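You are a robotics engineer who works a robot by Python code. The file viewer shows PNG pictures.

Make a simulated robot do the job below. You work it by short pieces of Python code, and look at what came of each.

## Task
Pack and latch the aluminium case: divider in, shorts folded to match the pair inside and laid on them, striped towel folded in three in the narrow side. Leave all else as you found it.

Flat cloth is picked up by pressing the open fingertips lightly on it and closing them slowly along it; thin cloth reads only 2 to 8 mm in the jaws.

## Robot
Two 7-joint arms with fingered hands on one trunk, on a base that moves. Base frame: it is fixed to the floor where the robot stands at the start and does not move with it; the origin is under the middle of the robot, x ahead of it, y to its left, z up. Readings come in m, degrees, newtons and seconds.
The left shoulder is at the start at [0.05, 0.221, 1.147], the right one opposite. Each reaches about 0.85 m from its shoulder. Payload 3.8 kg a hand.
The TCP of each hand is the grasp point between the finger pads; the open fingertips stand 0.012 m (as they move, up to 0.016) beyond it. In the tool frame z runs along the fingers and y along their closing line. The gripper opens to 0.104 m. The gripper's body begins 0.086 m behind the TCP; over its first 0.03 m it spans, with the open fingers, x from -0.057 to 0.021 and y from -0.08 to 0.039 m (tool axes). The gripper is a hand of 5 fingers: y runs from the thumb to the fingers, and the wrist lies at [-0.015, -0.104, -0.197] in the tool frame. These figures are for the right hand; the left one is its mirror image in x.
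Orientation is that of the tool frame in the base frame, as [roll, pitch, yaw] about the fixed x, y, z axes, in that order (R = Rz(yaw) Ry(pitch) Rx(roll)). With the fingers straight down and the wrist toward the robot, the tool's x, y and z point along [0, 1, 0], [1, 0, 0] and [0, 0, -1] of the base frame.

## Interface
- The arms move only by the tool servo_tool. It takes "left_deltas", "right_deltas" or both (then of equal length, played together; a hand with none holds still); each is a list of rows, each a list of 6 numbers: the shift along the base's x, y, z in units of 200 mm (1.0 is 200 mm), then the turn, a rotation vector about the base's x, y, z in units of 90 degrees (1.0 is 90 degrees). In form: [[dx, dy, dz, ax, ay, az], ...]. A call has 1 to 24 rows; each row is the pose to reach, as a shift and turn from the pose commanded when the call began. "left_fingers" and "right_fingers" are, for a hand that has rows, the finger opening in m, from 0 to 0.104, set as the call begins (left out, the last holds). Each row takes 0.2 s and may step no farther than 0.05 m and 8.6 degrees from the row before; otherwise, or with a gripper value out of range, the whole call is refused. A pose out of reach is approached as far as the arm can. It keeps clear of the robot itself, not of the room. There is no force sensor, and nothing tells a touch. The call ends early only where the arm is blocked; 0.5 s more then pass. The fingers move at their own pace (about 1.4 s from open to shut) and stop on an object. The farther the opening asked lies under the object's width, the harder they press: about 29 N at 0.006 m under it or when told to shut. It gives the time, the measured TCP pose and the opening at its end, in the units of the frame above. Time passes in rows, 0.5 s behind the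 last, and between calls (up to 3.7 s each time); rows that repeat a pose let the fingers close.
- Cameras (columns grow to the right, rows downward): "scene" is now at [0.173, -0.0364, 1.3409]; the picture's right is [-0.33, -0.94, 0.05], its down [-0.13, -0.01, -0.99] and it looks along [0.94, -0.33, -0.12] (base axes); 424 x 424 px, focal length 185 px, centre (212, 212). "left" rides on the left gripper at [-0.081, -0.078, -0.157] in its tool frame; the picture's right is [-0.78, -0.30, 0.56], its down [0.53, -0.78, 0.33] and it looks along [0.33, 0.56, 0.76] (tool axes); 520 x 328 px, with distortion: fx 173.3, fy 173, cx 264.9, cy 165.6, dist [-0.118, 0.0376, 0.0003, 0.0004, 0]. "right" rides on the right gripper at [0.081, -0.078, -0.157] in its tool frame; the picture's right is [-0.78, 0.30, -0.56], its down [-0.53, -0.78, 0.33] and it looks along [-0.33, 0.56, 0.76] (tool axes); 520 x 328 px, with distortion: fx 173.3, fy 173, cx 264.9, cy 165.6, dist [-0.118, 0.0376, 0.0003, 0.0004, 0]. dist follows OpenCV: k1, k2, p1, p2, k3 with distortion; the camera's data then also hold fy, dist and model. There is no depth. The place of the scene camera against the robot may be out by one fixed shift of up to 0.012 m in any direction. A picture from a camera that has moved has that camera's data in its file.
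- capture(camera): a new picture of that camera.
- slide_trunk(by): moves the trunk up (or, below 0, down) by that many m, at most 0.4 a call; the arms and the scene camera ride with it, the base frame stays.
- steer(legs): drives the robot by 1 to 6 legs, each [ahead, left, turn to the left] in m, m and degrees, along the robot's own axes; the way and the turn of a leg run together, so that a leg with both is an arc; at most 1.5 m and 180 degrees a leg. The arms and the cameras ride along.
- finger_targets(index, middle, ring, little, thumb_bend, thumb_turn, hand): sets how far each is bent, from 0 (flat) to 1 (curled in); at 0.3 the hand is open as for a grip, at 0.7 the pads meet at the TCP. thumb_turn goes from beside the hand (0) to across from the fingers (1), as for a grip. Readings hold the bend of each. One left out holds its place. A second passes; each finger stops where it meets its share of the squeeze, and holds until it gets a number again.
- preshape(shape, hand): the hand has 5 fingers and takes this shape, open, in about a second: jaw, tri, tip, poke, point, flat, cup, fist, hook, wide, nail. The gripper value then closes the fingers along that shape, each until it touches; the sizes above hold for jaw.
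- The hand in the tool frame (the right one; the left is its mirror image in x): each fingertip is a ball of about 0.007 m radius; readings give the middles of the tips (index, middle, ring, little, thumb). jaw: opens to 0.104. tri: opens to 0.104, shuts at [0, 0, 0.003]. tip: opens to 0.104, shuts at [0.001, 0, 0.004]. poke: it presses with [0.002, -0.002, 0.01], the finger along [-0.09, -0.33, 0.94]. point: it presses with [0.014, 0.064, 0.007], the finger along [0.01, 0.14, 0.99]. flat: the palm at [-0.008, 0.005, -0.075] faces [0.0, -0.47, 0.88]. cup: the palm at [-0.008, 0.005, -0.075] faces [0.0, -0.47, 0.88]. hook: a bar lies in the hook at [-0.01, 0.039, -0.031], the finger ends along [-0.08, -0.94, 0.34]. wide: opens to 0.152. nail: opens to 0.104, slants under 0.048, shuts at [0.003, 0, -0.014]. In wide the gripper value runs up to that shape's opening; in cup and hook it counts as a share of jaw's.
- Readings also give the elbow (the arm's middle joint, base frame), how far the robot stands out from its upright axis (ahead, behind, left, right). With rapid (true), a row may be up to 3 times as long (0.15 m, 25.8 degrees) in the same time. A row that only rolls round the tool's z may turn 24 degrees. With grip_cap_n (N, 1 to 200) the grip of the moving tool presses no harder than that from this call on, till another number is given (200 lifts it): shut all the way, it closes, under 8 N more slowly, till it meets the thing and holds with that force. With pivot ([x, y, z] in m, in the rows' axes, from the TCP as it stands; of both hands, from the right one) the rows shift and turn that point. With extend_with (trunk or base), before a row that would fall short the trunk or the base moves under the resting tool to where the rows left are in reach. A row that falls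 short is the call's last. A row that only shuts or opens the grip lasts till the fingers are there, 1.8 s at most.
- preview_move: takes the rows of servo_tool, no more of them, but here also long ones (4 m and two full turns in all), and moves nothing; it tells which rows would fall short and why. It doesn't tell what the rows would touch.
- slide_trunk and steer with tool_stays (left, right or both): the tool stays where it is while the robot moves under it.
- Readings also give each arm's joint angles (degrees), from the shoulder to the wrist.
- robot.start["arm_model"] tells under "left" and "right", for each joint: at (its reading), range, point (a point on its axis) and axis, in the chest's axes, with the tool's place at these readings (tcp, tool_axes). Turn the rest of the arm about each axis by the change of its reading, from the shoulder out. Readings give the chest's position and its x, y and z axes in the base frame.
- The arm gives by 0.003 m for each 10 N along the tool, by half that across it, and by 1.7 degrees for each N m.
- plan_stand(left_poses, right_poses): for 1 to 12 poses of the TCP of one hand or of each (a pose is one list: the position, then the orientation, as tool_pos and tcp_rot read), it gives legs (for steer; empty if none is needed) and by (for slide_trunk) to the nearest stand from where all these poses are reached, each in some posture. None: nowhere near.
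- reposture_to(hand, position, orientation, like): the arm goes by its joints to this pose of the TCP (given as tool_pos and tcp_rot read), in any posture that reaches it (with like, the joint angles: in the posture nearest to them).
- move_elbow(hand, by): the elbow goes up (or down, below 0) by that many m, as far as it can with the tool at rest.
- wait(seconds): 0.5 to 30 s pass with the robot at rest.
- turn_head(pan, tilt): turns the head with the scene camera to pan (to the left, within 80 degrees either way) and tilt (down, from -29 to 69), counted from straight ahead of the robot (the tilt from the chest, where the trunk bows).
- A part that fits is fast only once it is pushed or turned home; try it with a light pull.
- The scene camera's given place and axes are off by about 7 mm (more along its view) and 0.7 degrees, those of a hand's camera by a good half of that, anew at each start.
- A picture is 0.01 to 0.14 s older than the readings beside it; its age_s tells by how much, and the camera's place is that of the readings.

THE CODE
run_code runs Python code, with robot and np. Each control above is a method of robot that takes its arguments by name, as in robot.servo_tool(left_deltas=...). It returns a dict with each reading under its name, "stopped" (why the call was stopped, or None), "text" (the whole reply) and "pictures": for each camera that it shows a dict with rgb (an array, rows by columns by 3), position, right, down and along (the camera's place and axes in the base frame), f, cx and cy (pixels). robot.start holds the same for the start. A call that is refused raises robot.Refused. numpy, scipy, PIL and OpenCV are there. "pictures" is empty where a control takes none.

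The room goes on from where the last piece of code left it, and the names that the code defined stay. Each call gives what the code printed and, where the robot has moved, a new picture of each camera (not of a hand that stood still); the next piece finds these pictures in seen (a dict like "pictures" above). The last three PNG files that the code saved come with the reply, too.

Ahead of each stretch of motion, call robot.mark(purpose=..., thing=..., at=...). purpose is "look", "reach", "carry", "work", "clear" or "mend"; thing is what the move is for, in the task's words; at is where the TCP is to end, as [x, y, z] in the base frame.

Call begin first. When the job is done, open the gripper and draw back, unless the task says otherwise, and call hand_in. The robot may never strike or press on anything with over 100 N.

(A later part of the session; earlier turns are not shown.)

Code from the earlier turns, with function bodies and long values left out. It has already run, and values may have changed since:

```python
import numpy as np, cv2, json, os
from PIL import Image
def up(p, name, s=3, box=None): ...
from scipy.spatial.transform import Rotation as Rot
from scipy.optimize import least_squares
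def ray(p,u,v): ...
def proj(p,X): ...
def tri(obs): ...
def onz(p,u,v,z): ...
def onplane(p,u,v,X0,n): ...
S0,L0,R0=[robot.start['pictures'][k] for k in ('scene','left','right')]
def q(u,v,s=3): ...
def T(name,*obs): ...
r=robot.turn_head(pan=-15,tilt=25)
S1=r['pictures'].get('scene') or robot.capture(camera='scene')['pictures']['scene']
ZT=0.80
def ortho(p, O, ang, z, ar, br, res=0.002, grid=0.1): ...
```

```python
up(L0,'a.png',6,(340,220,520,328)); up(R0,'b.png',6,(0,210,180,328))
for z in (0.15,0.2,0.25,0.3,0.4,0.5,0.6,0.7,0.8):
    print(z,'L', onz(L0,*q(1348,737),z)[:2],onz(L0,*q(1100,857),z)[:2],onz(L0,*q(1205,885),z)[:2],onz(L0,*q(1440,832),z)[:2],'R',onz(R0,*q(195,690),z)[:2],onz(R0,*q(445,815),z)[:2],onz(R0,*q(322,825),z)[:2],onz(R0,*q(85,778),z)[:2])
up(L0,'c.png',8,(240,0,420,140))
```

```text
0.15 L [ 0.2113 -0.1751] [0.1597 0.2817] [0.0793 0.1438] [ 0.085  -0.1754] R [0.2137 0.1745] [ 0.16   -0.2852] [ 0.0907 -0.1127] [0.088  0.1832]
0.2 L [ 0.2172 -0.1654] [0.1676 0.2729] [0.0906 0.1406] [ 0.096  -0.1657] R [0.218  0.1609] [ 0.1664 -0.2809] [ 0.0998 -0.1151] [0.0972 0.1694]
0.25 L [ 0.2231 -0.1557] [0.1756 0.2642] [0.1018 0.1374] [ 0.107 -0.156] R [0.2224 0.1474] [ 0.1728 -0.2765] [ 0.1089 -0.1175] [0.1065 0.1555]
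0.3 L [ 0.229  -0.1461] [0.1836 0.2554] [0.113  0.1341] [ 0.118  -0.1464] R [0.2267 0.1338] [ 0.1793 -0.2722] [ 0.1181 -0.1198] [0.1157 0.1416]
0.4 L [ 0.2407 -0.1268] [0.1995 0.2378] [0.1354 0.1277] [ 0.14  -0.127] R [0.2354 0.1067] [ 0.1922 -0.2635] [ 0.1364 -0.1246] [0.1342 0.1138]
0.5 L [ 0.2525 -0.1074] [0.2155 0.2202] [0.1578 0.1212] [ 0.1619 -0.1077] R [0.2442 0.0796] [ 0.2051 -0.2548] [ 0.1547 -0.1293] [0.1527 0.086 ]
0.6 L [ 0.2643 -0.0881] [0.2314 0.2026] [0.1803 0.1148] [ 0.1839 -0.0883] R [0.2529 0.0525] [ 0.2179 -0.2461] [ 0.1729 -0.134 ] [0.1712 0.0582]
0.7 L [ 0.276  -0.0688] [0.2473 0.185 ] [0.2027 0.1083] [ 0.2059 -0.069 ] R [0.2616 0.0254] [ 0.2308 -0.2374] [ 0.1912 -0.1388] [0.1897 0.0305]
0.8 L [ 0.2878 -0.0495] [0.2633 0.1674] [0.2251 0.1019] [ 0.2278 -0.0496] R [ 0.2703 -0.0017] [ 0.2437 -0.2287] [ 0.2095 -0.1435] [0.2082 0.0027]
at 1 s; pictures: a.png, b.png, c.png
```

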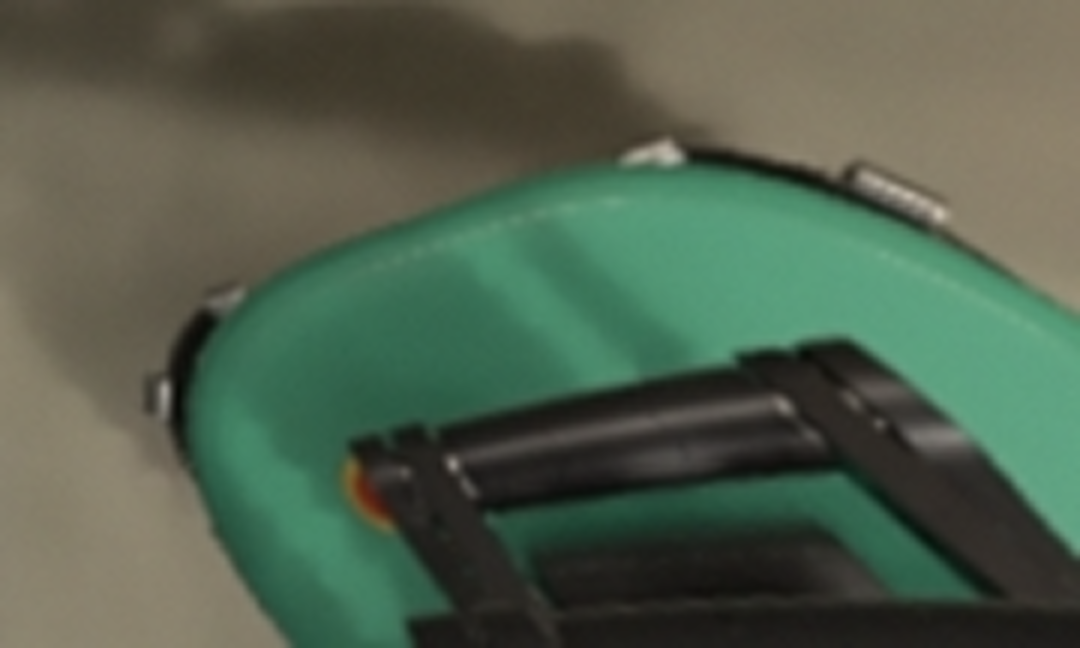

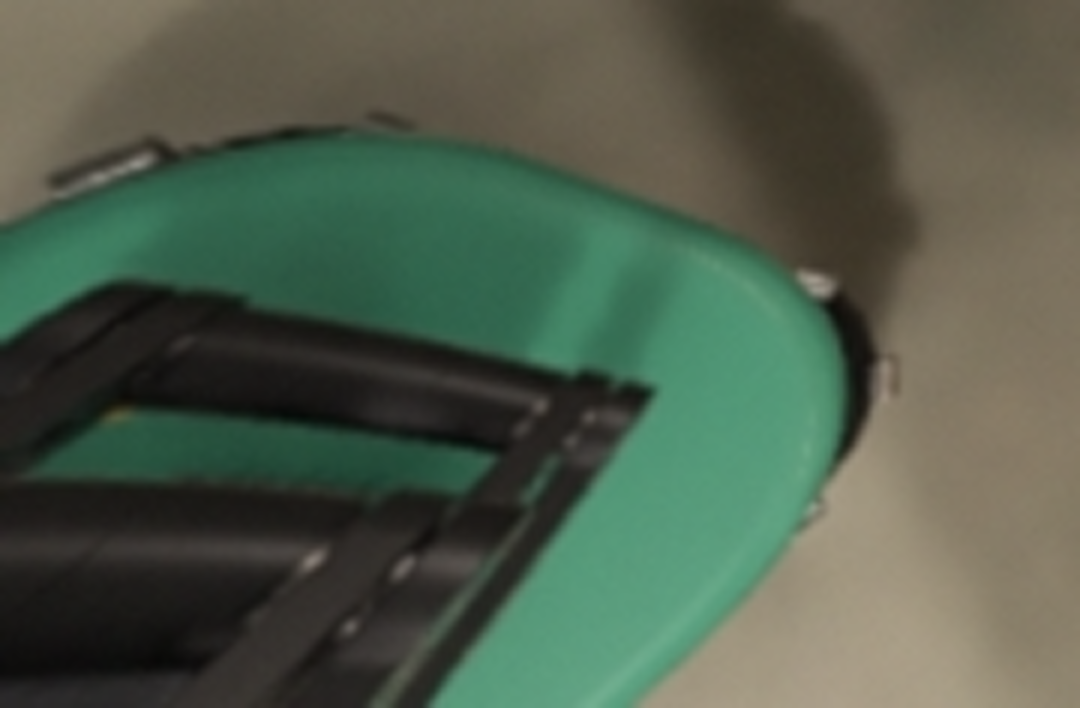

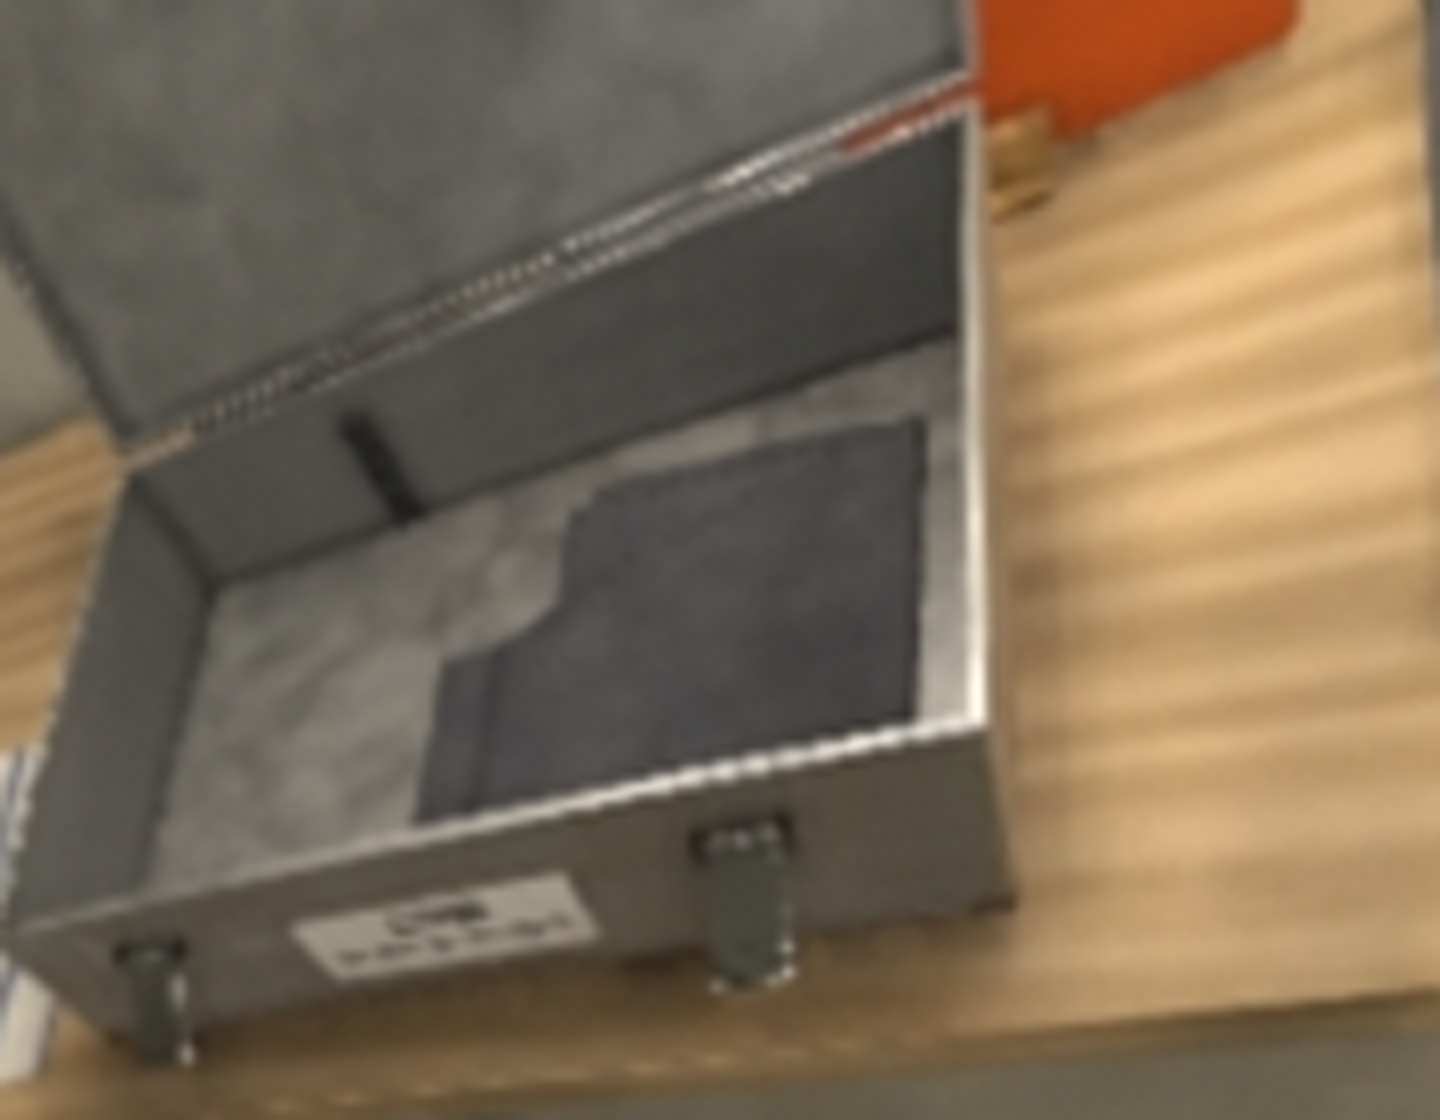

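```python
AM=robot.start['arm_model']
def rotv(ax,ang): return Rot.from_rotvec(np.array(ax)/np.linalg.norm(ax)*ang).as_matrix()
def fk_chest(h,qd,full=False):
    m=AM[h]; R=np.eye(3); t=np.zeros(3); pts=[]; axs=[]
    for i in range(7):
        p=np.array(m['point'][i]); a=np.array(m['axis'][i]); a=a/np.linalg.norm(a)
        pts.append(R@p+t); axs.append(R@a)
        th=np.radians(qd[i]-m['at'][i]); K=np.array([[0,-a[2],a[1]],[a[2],0,-a[0]],[-a[1],a[0],0]])
        Ri=np.eye(3)+np.sin(th)*K+(1-np.cos(th))*K@K
        t=R@(p-Ri@p)+t; R=R@Ri
    P=R@np.array(m['tcp'])+t; Rt=R@np.array(m['tool_axes']).T
    return (P,Rt,np.array(pts),np.array(axs)) if full else (P,Rt)
for h in ('left','right'):
    P,Rt,pts,axs=fk_chest(h,[0]*7,True); print(h,P,'\n',Rt,'\n',pts,'\n',axs)
ANG=np.radians(-33.0)
def RZ(a): return rotv([0,0,1],a)
def W(a,b,z): return RZ(ANG)@np.array([a,b,z],float)
def Tb(X): return (RZ(-ANG)@np.array(X,float).T).T
RD=np.array([[0,1,0],[1,0,0],[0,0,-1.]]).T
def eul(R): return Rot.from_matrix(R).as_euler('xyz',degrees=True)
def Rm(e): return Rot.from_euler('xyz',e,degrees=True).as_matrix()
def ORI(yaw=0,ta=0,tb=0):
    # bench axes: yaw about z first, then lean about a, then about b
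    return RZ(ANG)@rotv([0,1,0],np.radians(tb))@rotv([1,0,0],np.radians(ta))@RZ(np.radians(yaw))@RD
def pose(a,b,z,R): return [float(x) for x in W(a,b,z)]+[float(x) for x in eul(R)]
for args in [dict(left_poses=[pose(1.17,0.22,0.9,ORI())]),dict(right_poses=[pose(1.17,0.22,0.9,ORI(0,30))]),dict(left_poses=[pose(1.18,0.1,0.81,ORI()),pose(0.79,0.1,0.81,ORI())],right_poses=[pose(1.28,-0.35,0.81,ORI()),pose(0.68,-0.35,0.81,ORI())])]:
    r=robot.plan_stand(**args); print(r['text'])
```

```text
left [ 0.0047  0.2061 -0.8403] 
 [[-0.      0.7988 -0.6015]
 [ 1.      0.      0.    ]
 [-0.     -0.6015 -0.7988]] 
 [[ 0.0397  0.1521  0.0002]
 [ 0.0397  0.2211  0.0002]
 [ 0.0398  0.2211 -0.0874]
 [ 0.0694  0.2211 -0.2919]
 [ 0.0399  0.2211 -0.3968]
 [ 0.04    0.2211 -0.6199]
 [ 0.04    0.2211 -0.6749]] 
 [[ 0.     -1.      0.    ]
 [ 1.      0.      0.0003]
 [-0.0003 -0.      1.    ]
 [-0.     -1.     -0.    ]
 [-0.0003 -0.      1.    ]
 [-0.0001 -1.     -0.    ]
 [-0.0004 -0.      1.    ]]
right [ 0.0045 -0.2061 -0.8402] 
 [[-0.0001  0.7987 -0.6017]
 [ 1.      0.     -0.0001]
 [-0.0001 -0.6017 -0.7987]] 
 [[ 0.0397 -0.1521  0.0002]
 [ 0.0397 -0.2211  0.0002]
 [ 0.0398 -0.2211 -0.0874]
 [ 0.0694 -0.2211 -0.2918]
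 [ 0.0398 -0.2211 -0.3968]
 [ 0.0398 -0.2211 -0.6198]
 [ 0.0398 -0.2211 -0.6748]] 
 [[ 0.     -1.      0.    ]
 [-1.      0.     -0.0003]
 [ 0.0004  0.     -1.    ]
 [ 0.0001 -1.     -0.    ]
 [ 0.0002 -0.     -1.    ]
 [ 0.0001 -1.      0.0001]
 [ 0.0002 -0.0001 -1.    ]]
legs: [[0.45, -0.225, 0.0], [0.0, 0.0, -30.0]]
by: -0.1
legs: [[0.375, -0.225, 0.0]]
by: -0.1
legs: None
by: None
at 1 s; pictures: scene
```

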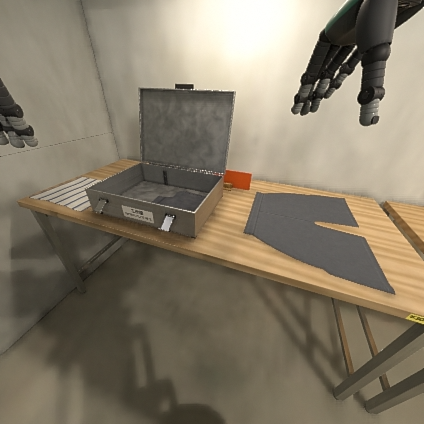

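```python
for y in (-0.10,-0.12,-0.135):
    print(y, onplane(R0,655/6,210+390/6,[0,y,0],[0,1,0]), onplane(R0,530/6,210+510/6,[0,y,0],[0,1,0]), onplane(R0,420/6,210+700/6,[0,y,0],[0,1,0]))
    print(-y, onplane(L0,340+350/6,220+440/6,[0,-y,0],[0,1,0]), onplane(L0,340+410/6,220+620/6,[0,-y,0],[0,1,0]))
print(tri([(R0,655/6,210+390/6),(L0,340+850/6,220+342/6)]))
print(tri([(R0,120/6,210+283/6),(L0,340+350/6,220+440/6)]))
g=lambda im:(255*(im/255.)**0.55).astype(np.uint8)
up(g(L0['rgb']),'a.png',6,(340,220,520,328)); up(g(R0['rgb']),'b.png',6,(0,210,180,328))
# far reach previews
def rows_to(P0,R0_,P1,R1,n=1):
    return [list((np.array(P1)-P0)*k/n/0.2)+list(Rot.from_matrix(R1@R0_.T).as_rotvec()*k/n/(np.pi/2)) for k in range(1,n+1)]
P=np.array(robot.start['left_tool_pos']);Rr=Rm(robot.start['left_tcp_rot'])
for x in (0.70,0.76,0.82,0.88,0.95):
    r=robot.preview_move(left_deltas=rows_to(P,Rr,[x,0.22,0.81],RD)); print(x,r['text'])
```

```text
-0.1 [-0.0102 -0.1    -0.4101] [ 0.0023 -0.1     0.144 ] [-0.3081 -0.1    -0.5032]
0.1 [0.248  0.1    0.8878] [0.2466 0.1    1.0294]
-0.12 [ 0.081  -0.12    0.0911] [ 0.0901 -0.12    0.4947] [-0.1359 -0.12    0.0233]
0.12 [0.1876 0.12   0.6101] [0.1853 0.12   0.8305]
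-0.135 [ 0.1494 -0.135   0.4671] [ 0.156  -0.135   0.7577] [-0.0068 -0.135   0.4182]
0.135 [0.1422 0.135  0.4019] [0.1393 0.135  0.6813]
(array([ 0.1372, -0.1323,  0.3947]), array([0.001, 0.001]))
(array([0.1365, 0.1365, 0.3874]), array([0.0025, 0.0025]))
0.7 every row is in reach
left fingertips at the last pose, as now bent (base frame): [[0.758, 0.214, 0.808], [0.759, 0.231, 0.807], [0.76, 0.248, 0.811], [0.757, 0.263, 0.83], [0.641, 0.22, 0.809]]
0.76 every row is in reach
left fingertips at the last pose, as now bent (base frame): [[0.818, 0.214, 0.808], [0.819, 0.231, 0.807], [0.82, 0.248, 0.811], [0.817, 0.263, 0.83], [0.701, 0.22, 0.809]]
0.82 left hand would fall short: row 1 (row 1: the arm is stretched; short by 0.072 m and 0.0 degrees; the last pose is in reach with the trunk moved by -0.15 m; with extend_with the robot looks for a place from which the rows are in reach)
left fingertips at the last pose, as now bent (base frame): [[0.878, 0.214, 0.808], [0.879, 0.231, 0.807], [0.88, 0.248, 0.811], [0.877, 0.263, 0.83], [0.761, 0.22, 0.809]]
0.88 left hand would fall short: row 1 (row 1: the arm is stretched; short by 0.142 m and 0.0 degrees; no clear posture reaches the last pose from here; it does with the base 0.1 m ahead and 0.0 to the left and the trunk moved by -0.15; with extend_with the robot looks for a place from which the rows are in reach)
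left fingertips at the last pose, as now bent (base frame): [[0.938, 0.214, 0.808], [0.939, 0.231, 0.807], [0.94, 0.248, 0.811], [0.937, 0.263, 0.83], [0.821, 0.22, 0.809]]
0.95 left hand would fall short: row 1 (row 1: the arm is stretched; short by 0.224 m and 0.0 degrees; no clear posture reaches the last pose from here; it does with the base 0.2 m ahead and 0.0 to the left and the trunk moved by -0.15; with extend_with the robot looks for a place from which the rows are in reach)
left fingertips at the last pose, as now bent (base frame): [[1.008, 0.214, 0.808], [1.009, 0.231, 0.807], [1.01, 0.248, 0.811], [1.007, 0.263, 0.83], [0.891, 0.22, 0.809]]
at 1 s; pictures: scene, a.png, b.png
```

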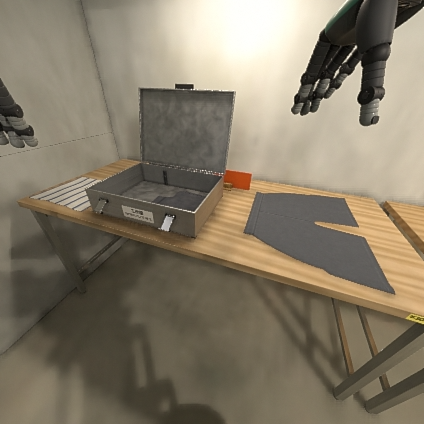

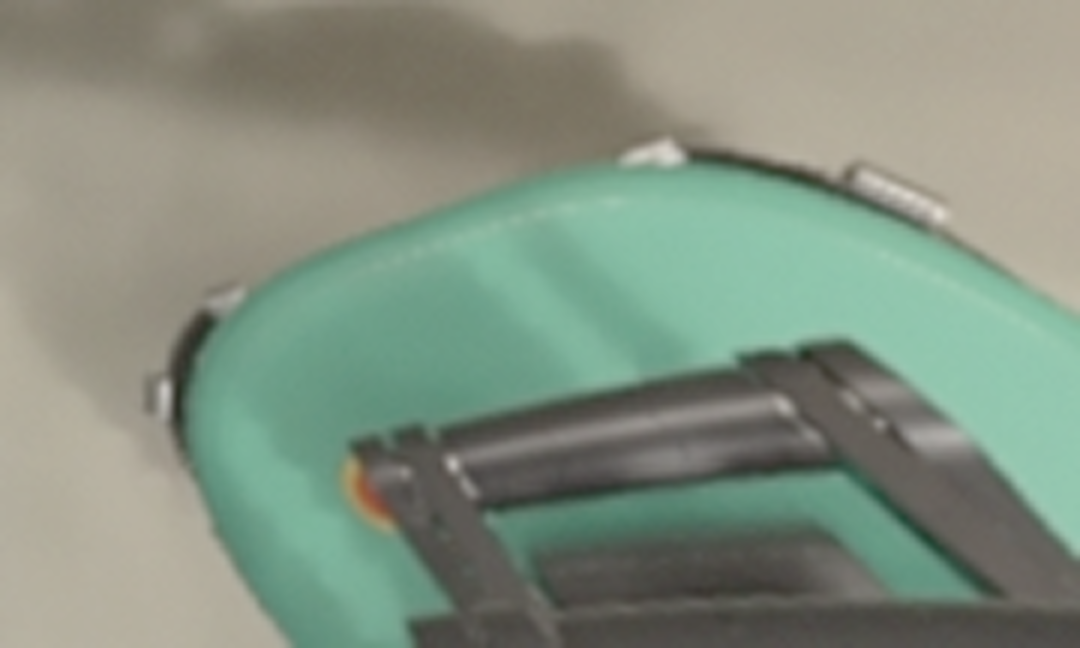

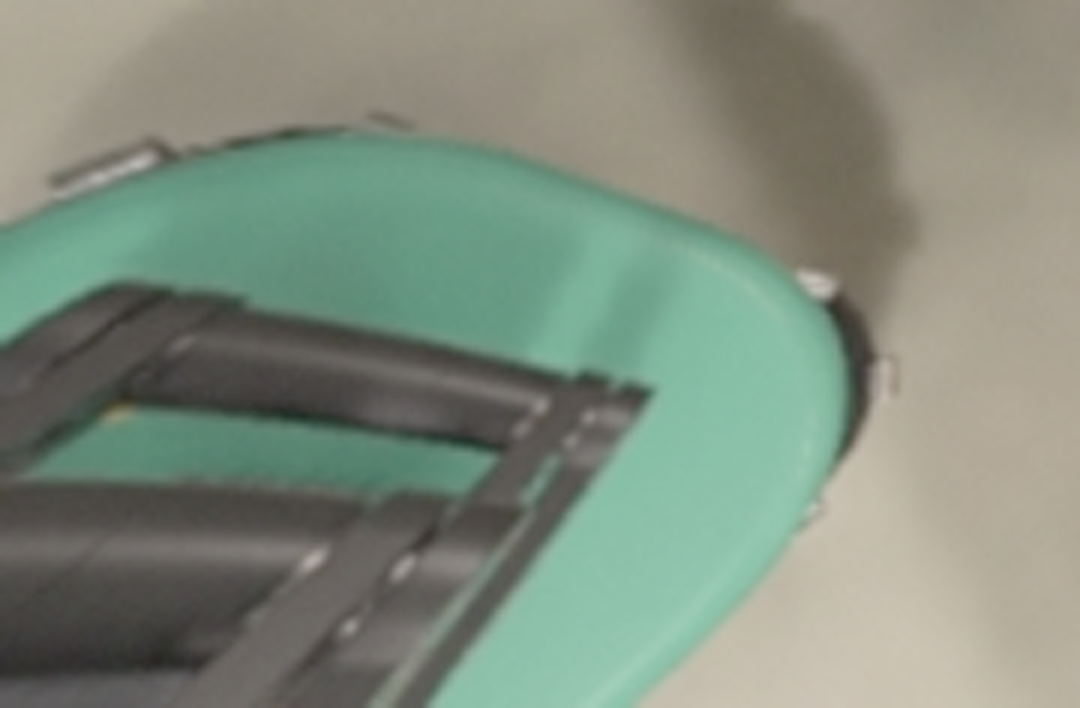

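```python
for u,v in [(850,342),(960,440),(1080,590)]:
    print('L right plate',onplane(L0,340+u/6,220+v/6,[0,-0.125,0],[0,1,0]))
for u,v in [(120,283),(0,350)]:
    print('R left plate',onplane(R0,u/6,210+v/6,[0,0.13,0],[0,1,0]))
print('bar2', tri([(R0,530/6,210+508/6),(L0,340+1080/6,220+598/6)]))
for z in (0.5,0.6,0.7,0.8,0.9):
    print(z,onz(R0,528/6,210+508/6,z),onz(R0,50/6,210+478/6,z),onz(L0,340+410/6,220+620/6,z),onz(L0,340+1000/6,220+598/6,z))
ea=W(1,0,0); eb=W(0,1,0)
for a in (1.15,1.17,1.19):
    print(a,Tb(onplane(L0,240+845/8,150/8,W(a,0,0),ea)),Tb(onplane(L0,240+1298/8,30/8,W(a,0,0),ea)),Tb(onplane(S1,*q(755,519),W(a,0,0),ea)),Tb(onplane(S1,*q(748,570),W(a,0,0),ea)),Tb(onplane(R0,*q(901,375),W(a,0,0),ea)),Tb(onplane(R0,*q(868,400),W(a,0,0),ea)))
up(S1,'a.png',10,(190,150,290,210)); up(R0,'b.png',10,(250,85,330,145))
```

```text
L right plate [ 0.1464 -0.125   0.432 ]
L right plate [ 0.1107 -0.125   0.4404]
L right plate [ 0.0417 -0.125   0.3653]
R left plate [0.1383 0.13   0.411 ]
R left plate [0.1153 0.13   0.4395]
bar2 (array([ 0.0652, -0.1132,  0.4232]), array([0.0078, 0.0078]))
0.5 [ 0.0921 -0.1188  0.5   ] [0.0877 0.0554 0.5   ] [0.0834 0.1532 0.5   ] [ 0.0801 -0.0756  0.5   ]
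0.6 [ 0.1171 -0.1246  0.6   ] [0.1132 0.0309 0.6   ] [0.1142 0.1432 0.6   ] [ 0.1113 -0.0599  0.6   ]
0.7 [ 0.142  -0.1305  0.7   ] [0.1386 0.0064 0.7   ] [0.1451 0.1331 0.7   ] [ 0.1425 -0.0441  0.7   ]
0.8 [ 0.167  -0.1364  0.8   ] [ 0.1641 -0.0181  0.8   ] [0.1759 0.1231 0.8   ] [ 0.1737 -0.0284  0.8   ]
0.9 [ 0.192  -0.1422  0.9   ] [ 0.1895 -0.0426  0.9   ] [0.2067 0.113  0.9   ] [ 0.2049 -0.0127  0.9   ]
1.15 [1.15   0.3517 0.8647] [1.15   0.1532 0.8183] [1.15   0.1533 0.9312] [1.15   0.1513 0.8288] [1.15   0.1485 0.9238] [1.15   0.1461 0.8342]
1.17 [1.17   0.354  0.8529] [1.17   0.1511 0.8055] [1.17  0.155 0.924] [1.17   0.153  0.8195] [1.17   0.1515 0.9107] [1.17   0.1491 0.8189]
1.19 [1.19   0.3563 0.8411] [1.19   0.149  0.7926] [1.19   0.1567 0.9168] [1.19   0.1546 0.8102] [1.19   0.1544 0.8977] [1.19   0.152  0.8035]
at 1 s; pictures: a.png, b.png
```

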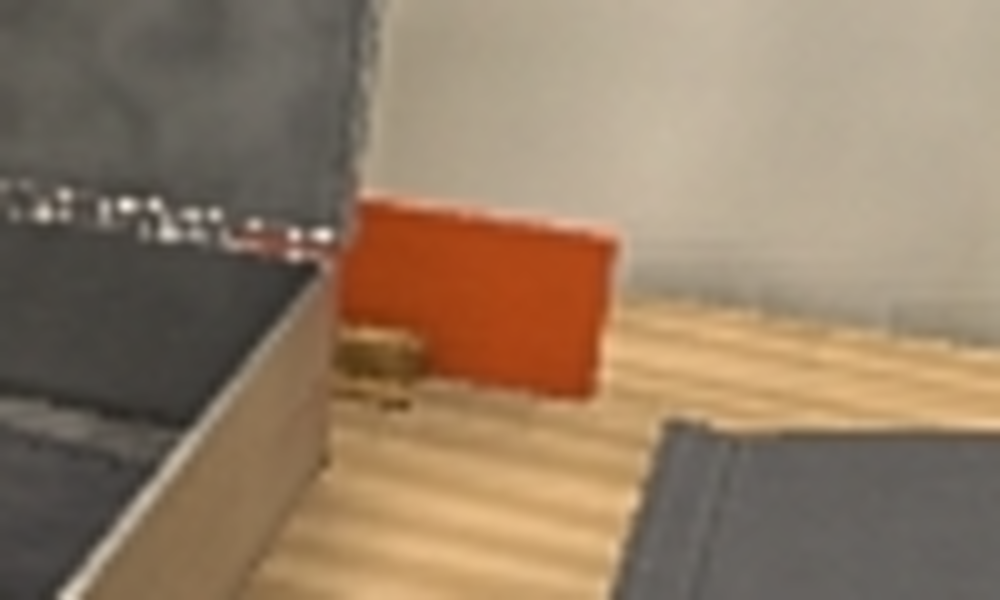

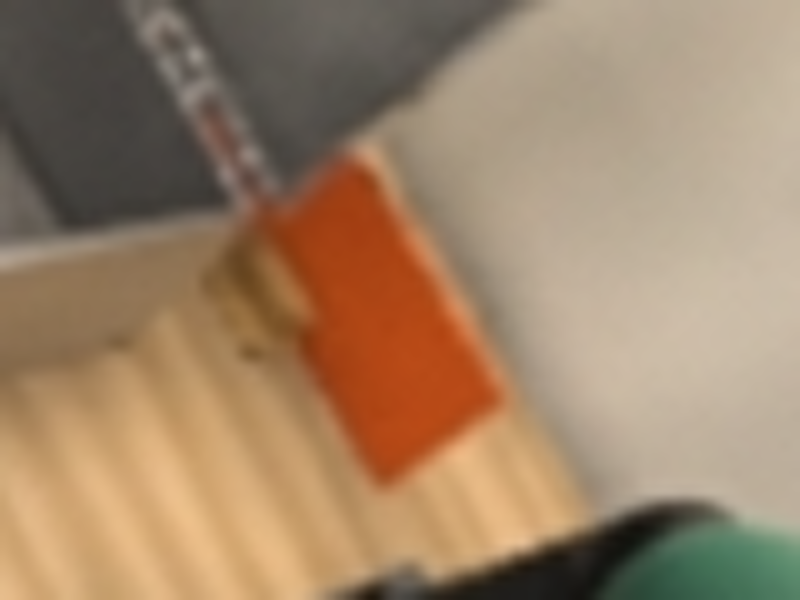

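```python
ST=dict(robot.start)
def upd(r):
    for k,v in r.items():
        if k not in('pictures','text'): ST[k]=v
    return r
def base_ab():
    x,y,hd=ST['robot x, y, heading']; p=Tb([x,y,0]); return p[0],p[1],hd-np.degrees(ANG)
def leg_to(a,b,hd=0.0,frm=None):
    a0,b0,h0=frm or base_ab()
    d=RZ(-np.radians(h0))@np.array([a-a0,b-b0,0]); th=np.radians(hd-h0)
    if abs(th)>1e-4:
        V=np.array([[np.sin(th),-(1-np.cos(th))],[1-np.cos(th),np.sin(th)]])/th; d=np.linalg.solve(V,d[:2])
    return [float(d[0]),float(d[1]),float(hd-h0)]
def brief():
    print('t',ST['time_s'],'stopped',ST['stopped'],'base',np.round(base_ab(),3),'chest',Tb(ST['chest position']),'trunk',ST['trunk travel left (down, up)'])
    for h in('left','right'):
        R=RZ(-ANG)@Rm(ST[h+'_tcp_rot'])
        print(h,Tb(ST[h+'_tool_pos']),'y',np.round(R[:,1],3),'z',np.round(R[:,2],3),'open',ST[h+'_opening'],'q',ST[h+'_joint angles'],'elb',np.round(Tb(ST[h+'_elbow']),2))
def cap(c): return robot.capture(camera=c)['pictures'][c]
lg=leg_to(0.39,0.0,0); print(lg)
robot.mark(purpose="reach", thing="divider", at=[float(x) for x in W(0.83,0.145,1.23)])
upd(robot.steer(legs=[lg])); brief()
r=upd(robot.turn_head(pan=8,tilt=32))
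S2=r['pictures']['scene']; L2=cap('left'); R2=cap('right')
up(S2,'s.png',3); up(L2,'l.png',3); up(R2,'r.png',3)
```

```text
[0.38177769667539146, -0.11237640583715844, -32.9]
t 5.4 stopped None base [ 0.39  -0.003 -0.4  ] chest [0.4028 0.0006 1.1528] trunk [-0.225, 0.231]
left [0.8281 0.1431 1.2302] y [ 1.    -0.002 -0.002] z [-0.002 -0.002 -1.   ] open 0.1037 q [110.4, 42.9, -51.8, 110.7, 79.5, -115.2, 59.5] elb [0.67 0.4  1.22]
right [ 0.7931 -0.2561  1.2761] y [ 1.    -0.003  0.   ] z [ 0. -0. -1.] open 0.1033 q [119.4, 59.9, -52.4, 108.0, -90.3, 115.2, -134.5] elb [ 0.59 -0.46  1.22]
Traceback (most recent call last):
  File "code9", line 25, in <module>
    S2=r['pictures']['scene']; L2=cap('left'); R2=cap('right')
       ~~~~~~~~~~~~~^^^^^^^^^
KeyError: 'scene'
at 7 s; pictures: scene, right, left
```

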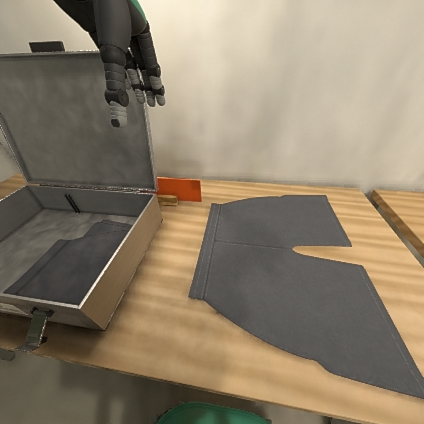

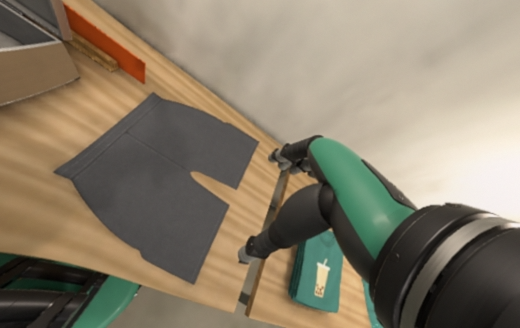

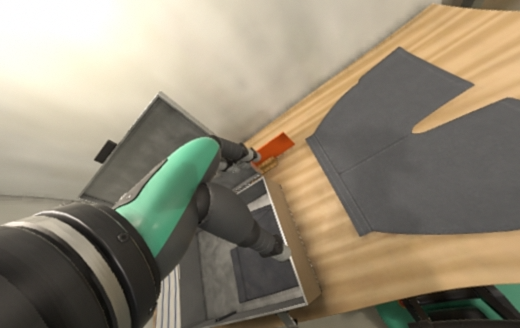

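```python
S2,L2,R2=cap('scene'),cap('left'),cap('right')
up(S2,'s.png',3); up(L2,'l.png',3); up(R2,'r.png',3)
print(Tb(S2['position']),Tb(L2['position']),Tb(R2['position']))
```

```text
[0.5568 0.0149 1.2775] [0.7485 0.0625 1.388 ] [ 0.7158 -0.1735  1.4341]
at 7 s; pictures: s.png, l.png, r.png
```

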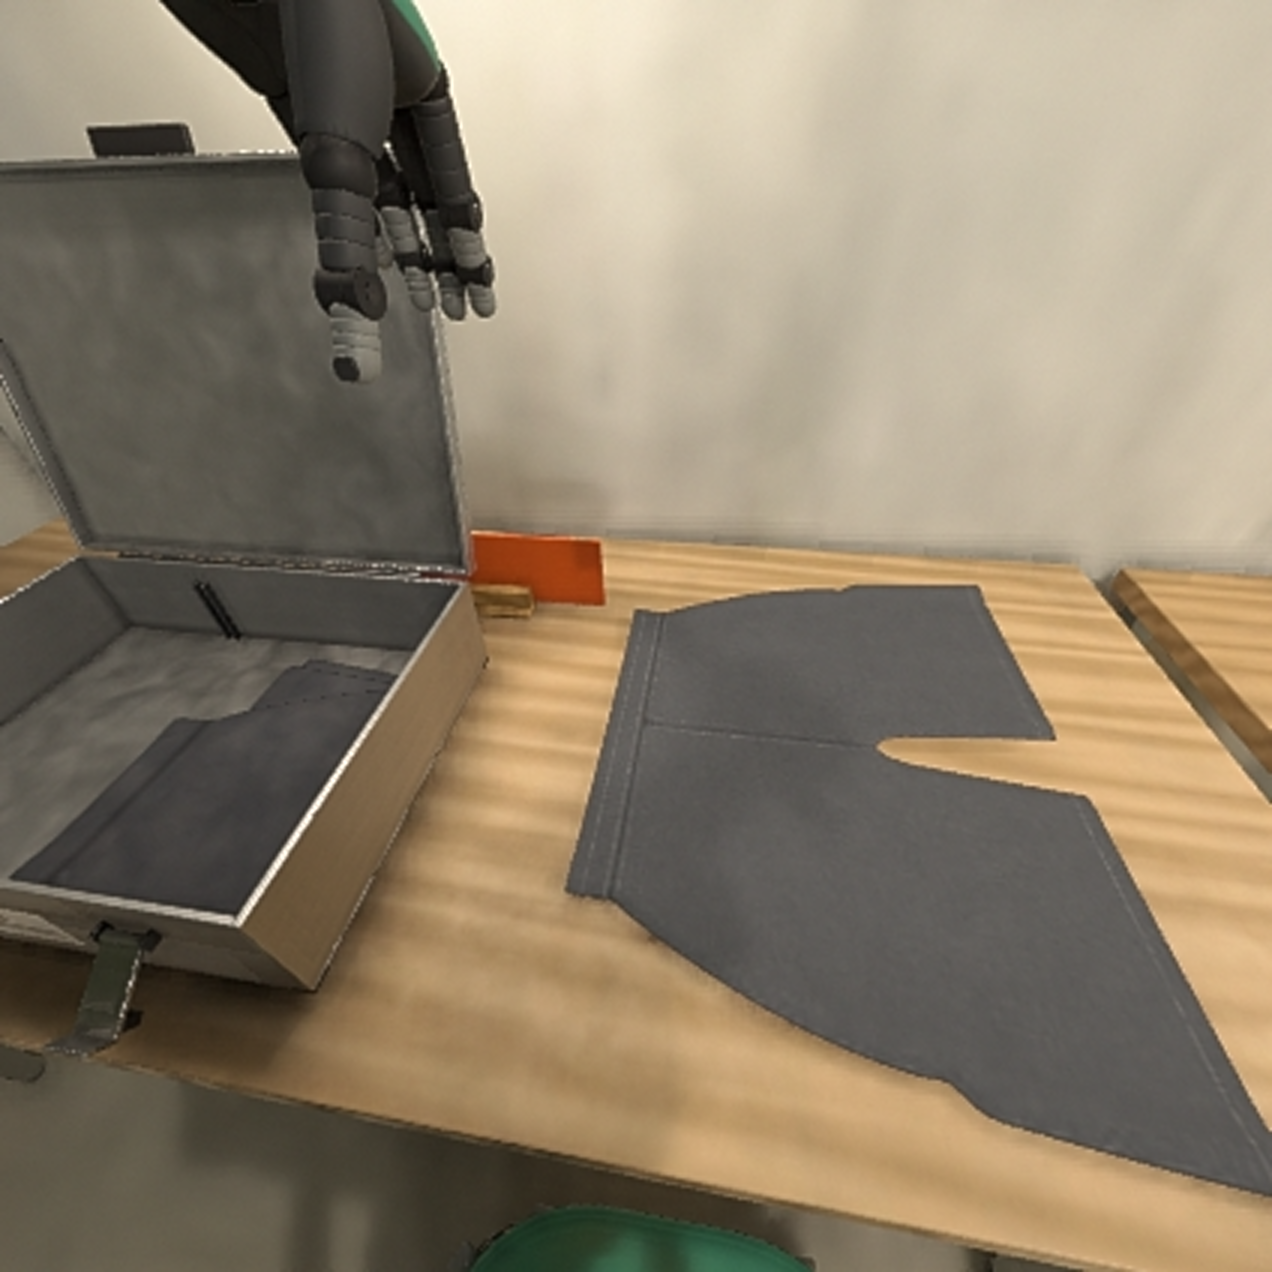

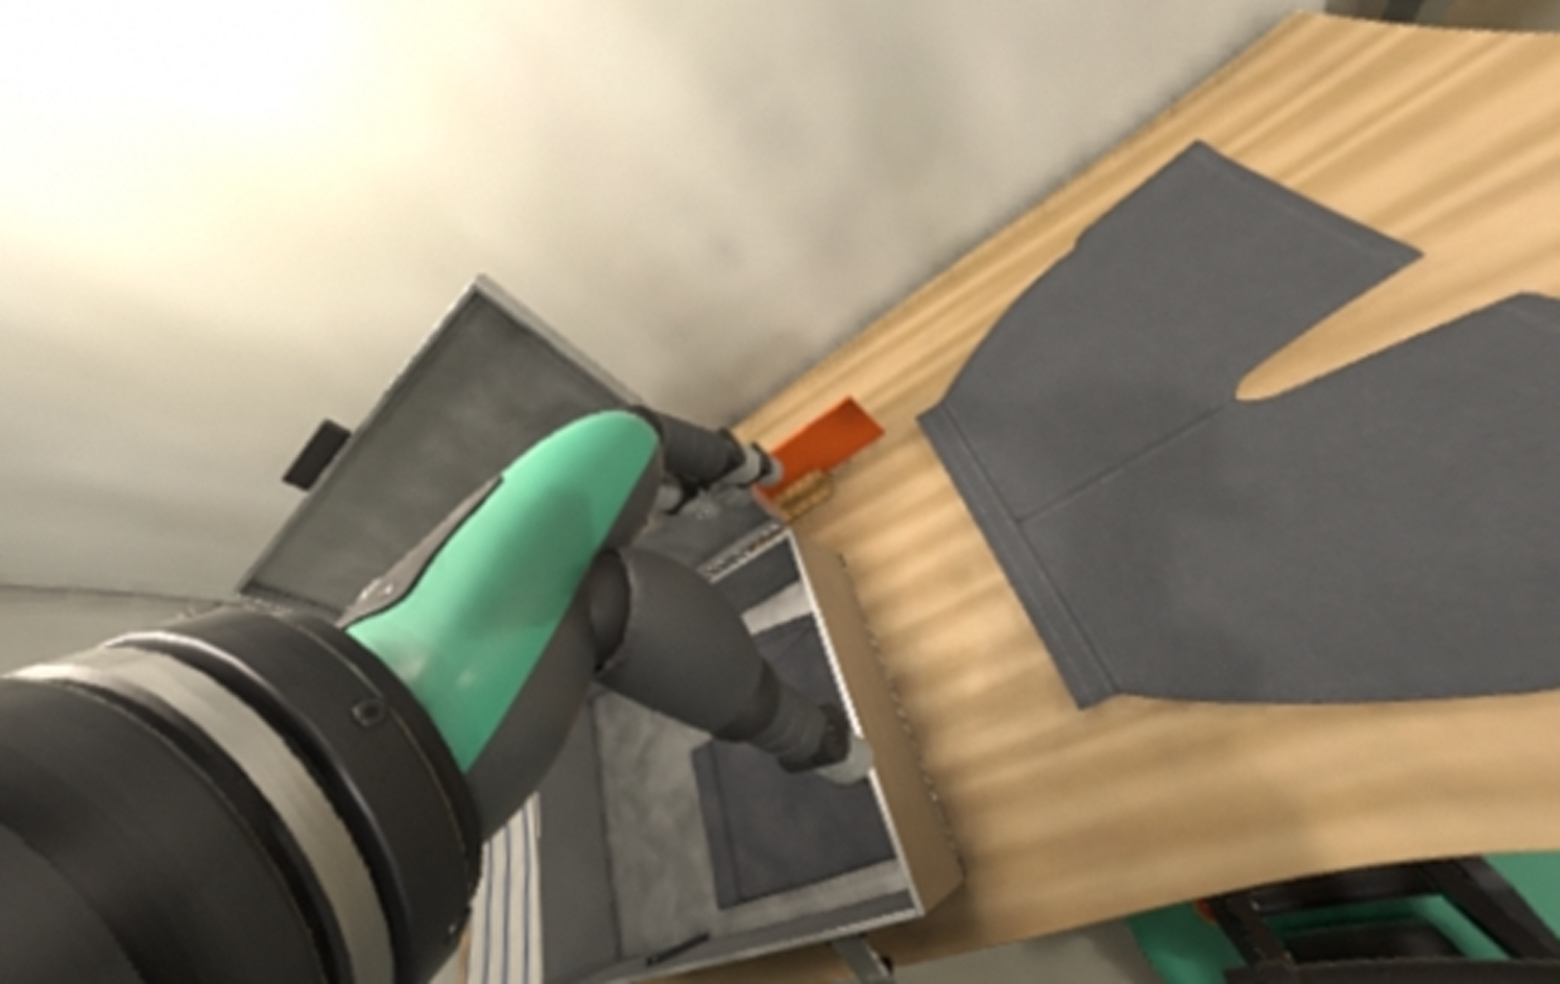

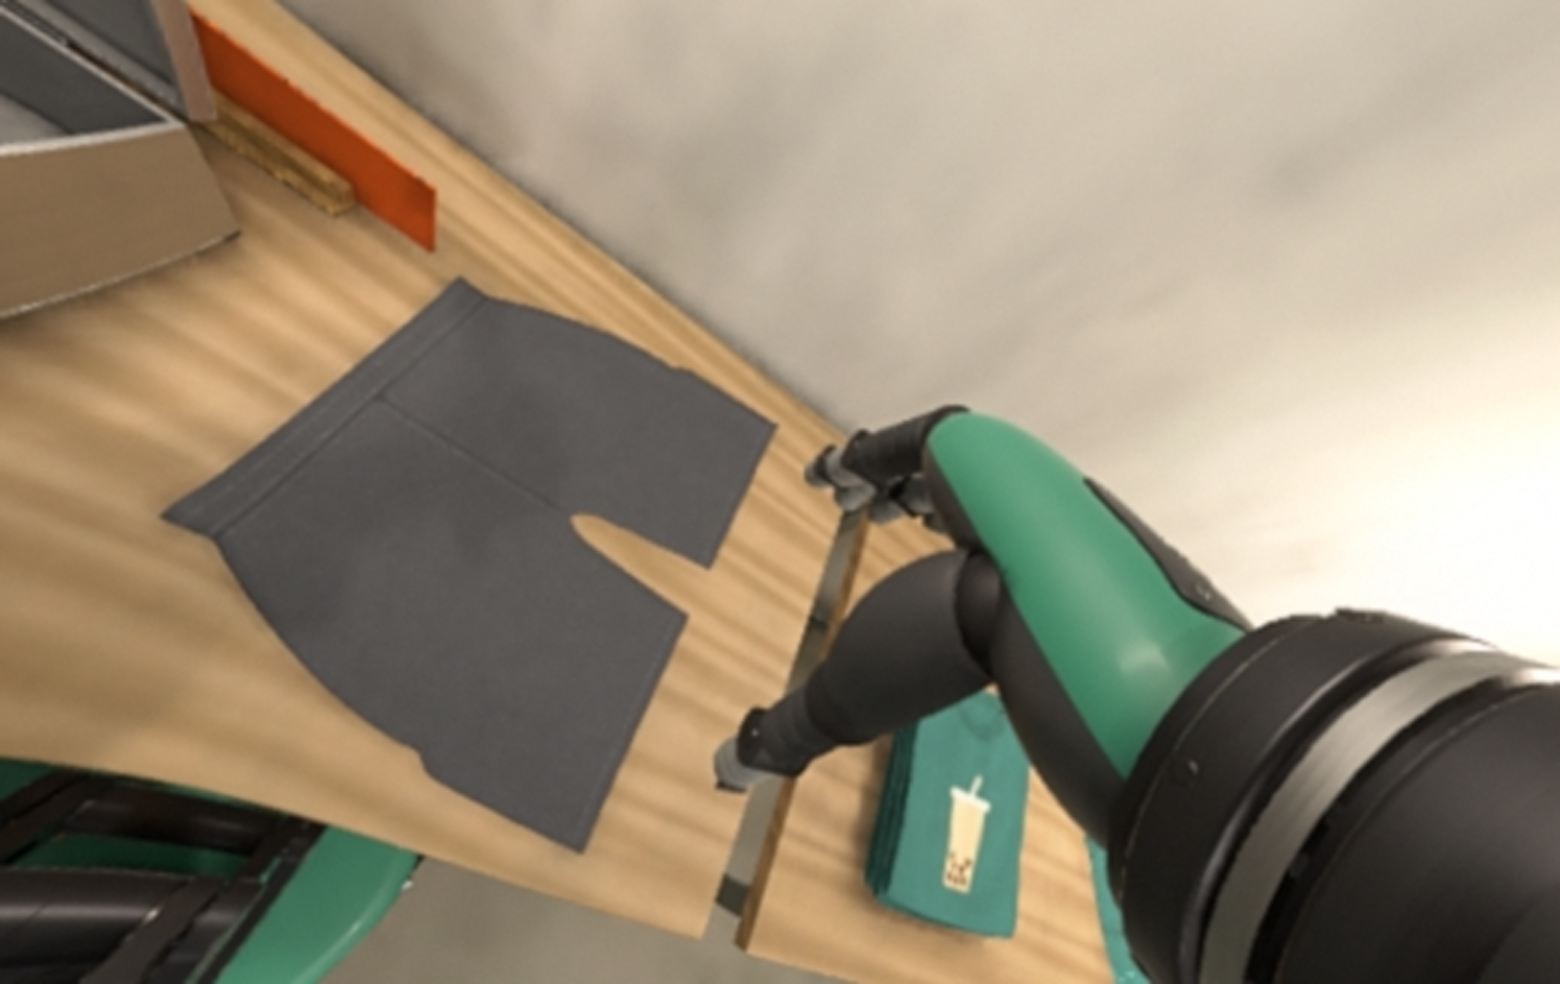

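```python
PICS=dict(S0=S0,S1=S1,S2=S2,L0=L0,L2=L2,R0=R0,R2=R2)
OBS={
'w_near':dict(S0=(698,1022),L0=(1277,233),R0=(716,495),S1=(732,698),S2=(566,890),L2=(1082,709),R2=(162,516)),
'w_far':dict(S0=(731,857),S1=(769,577),S2=(636,610),L2=(917,417),R2=(461,278)),
'h_far_out':dict(S0=(996,871),S1=(1034,595),S2=(978,586),L2=(1198,140),R2=(777,426)),
'h_far_in':dict(S0=(1067,980),S1=(1076,681),S2=(1056,739),L2=(1424,255),R2=(710,570)),
'h_near_in':dict(S0=(1098,1020),S1=(1095,713),S2=(1087,797),L2=(1524,293),R2=(688,615)),
'h_near_out':dict(S1=(1185,881),R0=(822,843),R2=(583,853)),
'crotch':dict(S0=(923,967),S1=(943,670),S2=(876,746),L2=(1236,394),R2=(571,517)),
'seam':dict(S2=(645,722),L2=(1022,520),R2=(378,398),L0=(1314,84)),
'div_tr':dict(S0=(710,798),S1=(755,519),R0=(901,375),S2=(601,541),L2=(850,397),R2=(437,190)),
'div_br':dict(S0=(707,851),S1=(748,570),R0=(868,400),L0=(1205,12),S2=(605,605),L2=(885,432),R2=(434,252)),
'c_frt':dict(S0=(528,953),L0=(1087,271),R0=(621,359),S1=(584,637),S2=(240,924),L2=(922,914)),
'c_flt':dict(S0=(166,870),L0=(719,351),R0=(447,33),S1=(257,567)),
'c_blt':dict(S0=(376,771),L0=(768,174),R0=(686,82),S1=(421,489),S2=(80,556)),
'c_brt':dict(S0=(624,811),L0=(1085,39),R0=(822,320),S1=(668,528),S2=(467,582),L2=(791,529),R2=(186,123)),
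'c_frb':dict(S0=(528,1055),L0=(1099,339),R0=(597,405),S1=(585,712),S2=(316,991),L2=(964,878)),
'c_brb':dict(S0=(624,876),S1=(668,589),S2=(488,662),R2=(240,235),L2=(843,556)),
'lid_tr':dict(S0=(650,592),R0=(1046,146),S1=(707,274),L2=(480,275)),
'lid_tl':dict(S0=(402,580),S1=(417,264),L2=(236,590)),
'slot_top':dict(S0=(444,797),L0=(853,157),R0=(716,162),S1=(494,513),S2=(202,583)),
'slot_bot':dict(S0=(444,840),L0=(873,192),R0=(698,197),S1=(498,554),S2=(234,638)),
'p_wfar':dict(L0=(886,247),R0=(638,215),S2=(175,719),L2=(692,750),S0=(414,884)),
'tab_FR':dict(R0=(862,974),R2=(703,938)),
'tab_BR':dict(S0=(1083,868),S1=(1125,598),S2=(1078,566),L2=(1300,10)),
}
CAL={k:np.zeros(6) for k in 'SLR'}
def cor(p,c):
    c=CAL[c] if isinstance(c,str) else c
    M=np.stack([p['right'],p['down'],p['along']],1)
    U,_,Vt=np.linalg.svd(M); M=U@Vt
    M2=M@Rot.from_rotvec(c[:3]).as_matrix()
    o=dict(p); o['position']=np.array(p['position'])+M@c[3:6]; o['right'],o['down'],o['along']=M2.T
    return o
FIX=[]  # (pic, u, v, X) known points
FLAT=['w_near','w_far','h_far_out','h_far_in','h_near_in','h_near_out','crotch','seam']
def bundle(verbose=True):
    names=list(OBS); pk=list(PICS)
    X0=np.array([tri([(PICS[k],*q(*uv)) for k,uv in OBS[n].items()])[0] for n in names])
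    def unpack(x): return {c:x[6*i:6*i+6] for i,c in enumerate('SLR')}, x[18:18+6*len(pk)].reshape(-1,6), x[18+6*len(pk)], x[19+6*len(pk):].reshape(-1,3)
    def res(x):
        C,D,zt,X=unpack(x); P={k:cor(PICS[k],C[k[0]]+D[i]) for i,k in enumerate(pk)}; out=[]
        for k in pk:
            idx=[i for i,n in enumerate(names) if k in OBS[n]]
            if idx: out+=list((proj(P[k],X[idx])-np.array([q(*OBS[names[i]][k]) for i in idx])).ravel()/0.6)
        for k,u,v,Xk in FIX: out+=list((proj(P[k],Xk)[0]-q(u,v))/1.0)
        out+=[(X[names.index(n)][2]-zt)/0.001 for n in FLAT]
        for c,(sr,sp) in zip('SLR',[(0.7,0.009),(0.4,0.004),(0.4,0.004)]): out+=list(C[c][:3]/np.radians(sr))+list(C[c][3:]/sp)
        out+=list((D[:,:3]/np.radians(0.1)).ravel())+list((D[:,3:]/0.001).ravel())
        return np.array(out)
    s=least_squares(res,np.r_[np.zeros(18+6*len(pk)),0.8,X0.ravel()],loss='soft_l1',x_scale=0.01)
    C,D,zt,X=unpack(s.x); CAL.update(C)
    if verbose:
        for c in C: print(c,np.degrees(C[c][:3]),C[c][3:])
        print('cloth z',zt,'cost',s.cost)
        for n,Xi in zip(names,X):
            e={k:np.round(np.linalg.norm(proj(cor(PICS[k],k[0]),Xi)[0]-q(*uv)),1) for k,uv in OBS[n].items()}
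            print(n,Tb(Xi),' '.join('%s:%.1f'%kv for kv in e.items()))
    return dict(zip(names,X))
PT=bundle()
def tips(h,st=None):
    st=st or ST
    return np.array(st[h+'_tool_pos'])+np.array(st[h+'_fingertips'])@Rm(st[h+'_tcp_rot']).T
def show(p,name,s=3,box=None,pts=None,rad=None,gam=None,lines=None):
    im=p['rgb']; x0,y0=(box[0],box[1]) if box is not None else (0,0)
    if box is not None: im=im[box[1]:box[3],box[0]:box[2]]
    if gam: im=(255*(im/255.)**gam).astype(np.uint8)
    im=cv2.resize(np.ascontiguousarray(im),None,fx=s,fy=s,interpolation=cv2.INTER_CUBIC)
    f=lambda uv:(int(round((uv[0]-x0+.5)*s-.5)),int(round((uv[1]-y0+.5)*s-.5)))
    if pts is not None:
        for X in np.atleast_2d(pts):
            z=(X-p['position'])@p['along']
            if z<=0.01: continue
            uv=proj(p,X)[0]
            cv2.circle(im,f(uv),int(rad*p['f']/z*s) if rad else 3,(255,0,255),1)
    for Ln in (lines or []):
        Ln=np.array(Ln); D=np.concatenate([np.linspace(Ln[i],Ln[i+1],12) for i in range(len(Ln)-1)])
        D=D[(D-p['position'])@p['along']>0.02]
        if len(D)>1: cv2.polylines(im,[np.array([f(uv) for uv in proj(p,D)],np.int32)],False,(0,255,0),1)
    if name: Image.fromarray(im).save(name)
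    return im
show(cor(S2,'S'),'a.png',10,(90,60,190,140),tips('left'),0.007)
show(cor(L2,'L'),'b.png',8,(200,120,320,280),tips('left'),0.007)
show(cor(R2,'R'),'c.png',8,(220,120,340,280),tips('right'),0.007)
```

```text
S [-0.6305 -0.1778  0.2089] [ 0.0012 -0.0025  0.0007]
L [-0.0782  0.2742 -0.2413] [-0.0013  0.0023  0.0002]
R [ 0.2651 -0.0144  0.3586] [-0.0027  0.0021 -0.0007]
cloth z 0.8024154034653609 cost 40.32348382706778
w_near [0.7706 0.1145 0.8029] S0:0.4 L0:0.4 R0:1.1 S1:0.2 S2:0.7 L2:0.7 R2:0.8
w_far [1.1669 0.1086 0.8026] S0:0.7 S1:0.5 S2:0.1 L2:0.4 R2:0.7
h_far_out [ 1.2768 -0.3748  0.8026] S0:0.5 S1:0.2 S2:0.6 L2:0.0 R2:0.8
h_far_in [ 0.9934 -0.3666  0.8022] S0:0.3 S1:0.4 S2:0.5 L2:0.1 R2:0.2
h_near_in [ 0.9225 -0.3665  0.8015] S0:0.9 S1:0.9 S2:0.6 L2:0.6 R2:0.8
h_near_out [ 0.6446 -0.3628  0.8027] S1:0.6 R0:0.5 R2:0.5
crotch [ 0.9621 -0.1777  0.802 ] S0:0.4 S1:1.2 S2:0.6 L2:1.3 R2:0.3
seam [0.9668 0.07   0.8026] S2:0.6 L2:0.8 R2:0.7 L0:0.7
div_tr [1.174  0.1535 0.9083] S0:0.8 S1:0.7 R0:0.1 S2:0.5 L2:0.6 R2:0.0
div_br [1.1745 0.154  0.805 ] S0:0.3 S1:0.1 R0:1.4 L0:0.3 S2:0.7 L2:0.2 R2:0.4
c_frt [0.6717 0.2907 0.9228] S0:1.1 L0:0.5 R0:0.7 S1:0.3 S2:1.1 L2:0.7
c_flt [0.6767 0.7987 0.9216] S0:1.1 L0:0.4 R0:0.9 S1:0.1
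c_blt [1.059  0.798  0.9199] S0:0.7 L0:0.6 R0:0.7 S1:0.8 S2:0.7
c_brt [1.0546 0.2876 0.9166] S0:0.5 L0:0.6 R0:1.3 S1:0.9 S2:0.3 L2:0.4 R2:1.3
c_frb [0.6712 0.2906 0.804 ] S0:0.7 L0:0.5 R0:1.2 S1:0.5 S2:1.2 L2:0.9
c_brb [1.049  0.2833 0.7993] S0:0.6 S1:0.2 S2:0.9 R2:0.6 L2:0.2
lid_tr [1.1554 0.2835 1.2916] S0:0.6 R0:0.5 S1:0.2 L2:0.1
lid_tl [1.1587 0.8049 1.2901] S0:0.2 S1:0.1 L2:0.2
slot_top [1.0527 0.6397 0.8919] S0:0.3 L0:0.3 R0:0.2 S1:0.3 S2:0.2
slot_bot [1.0521 0.6404 0.8077] S0:0.2 L0:1.0 R0:0.6 S1:0.0 S2:1.4
p_wfar [0.9019 0.5968 0.8136] L0:0.9 R0:0.4 S2:0.7 L2:0.6 S0:0.0
tab_FR [ 0.6001 -0.5324  0.7983] R0:0.4 R2:0.3
tab_BR [ 1.3641 -0.5543  0.7893] S0:1.2 S1:0.6 S2:0.6 L2:0.7
at 7 s; pictures: a.png, b.png, c.png
```

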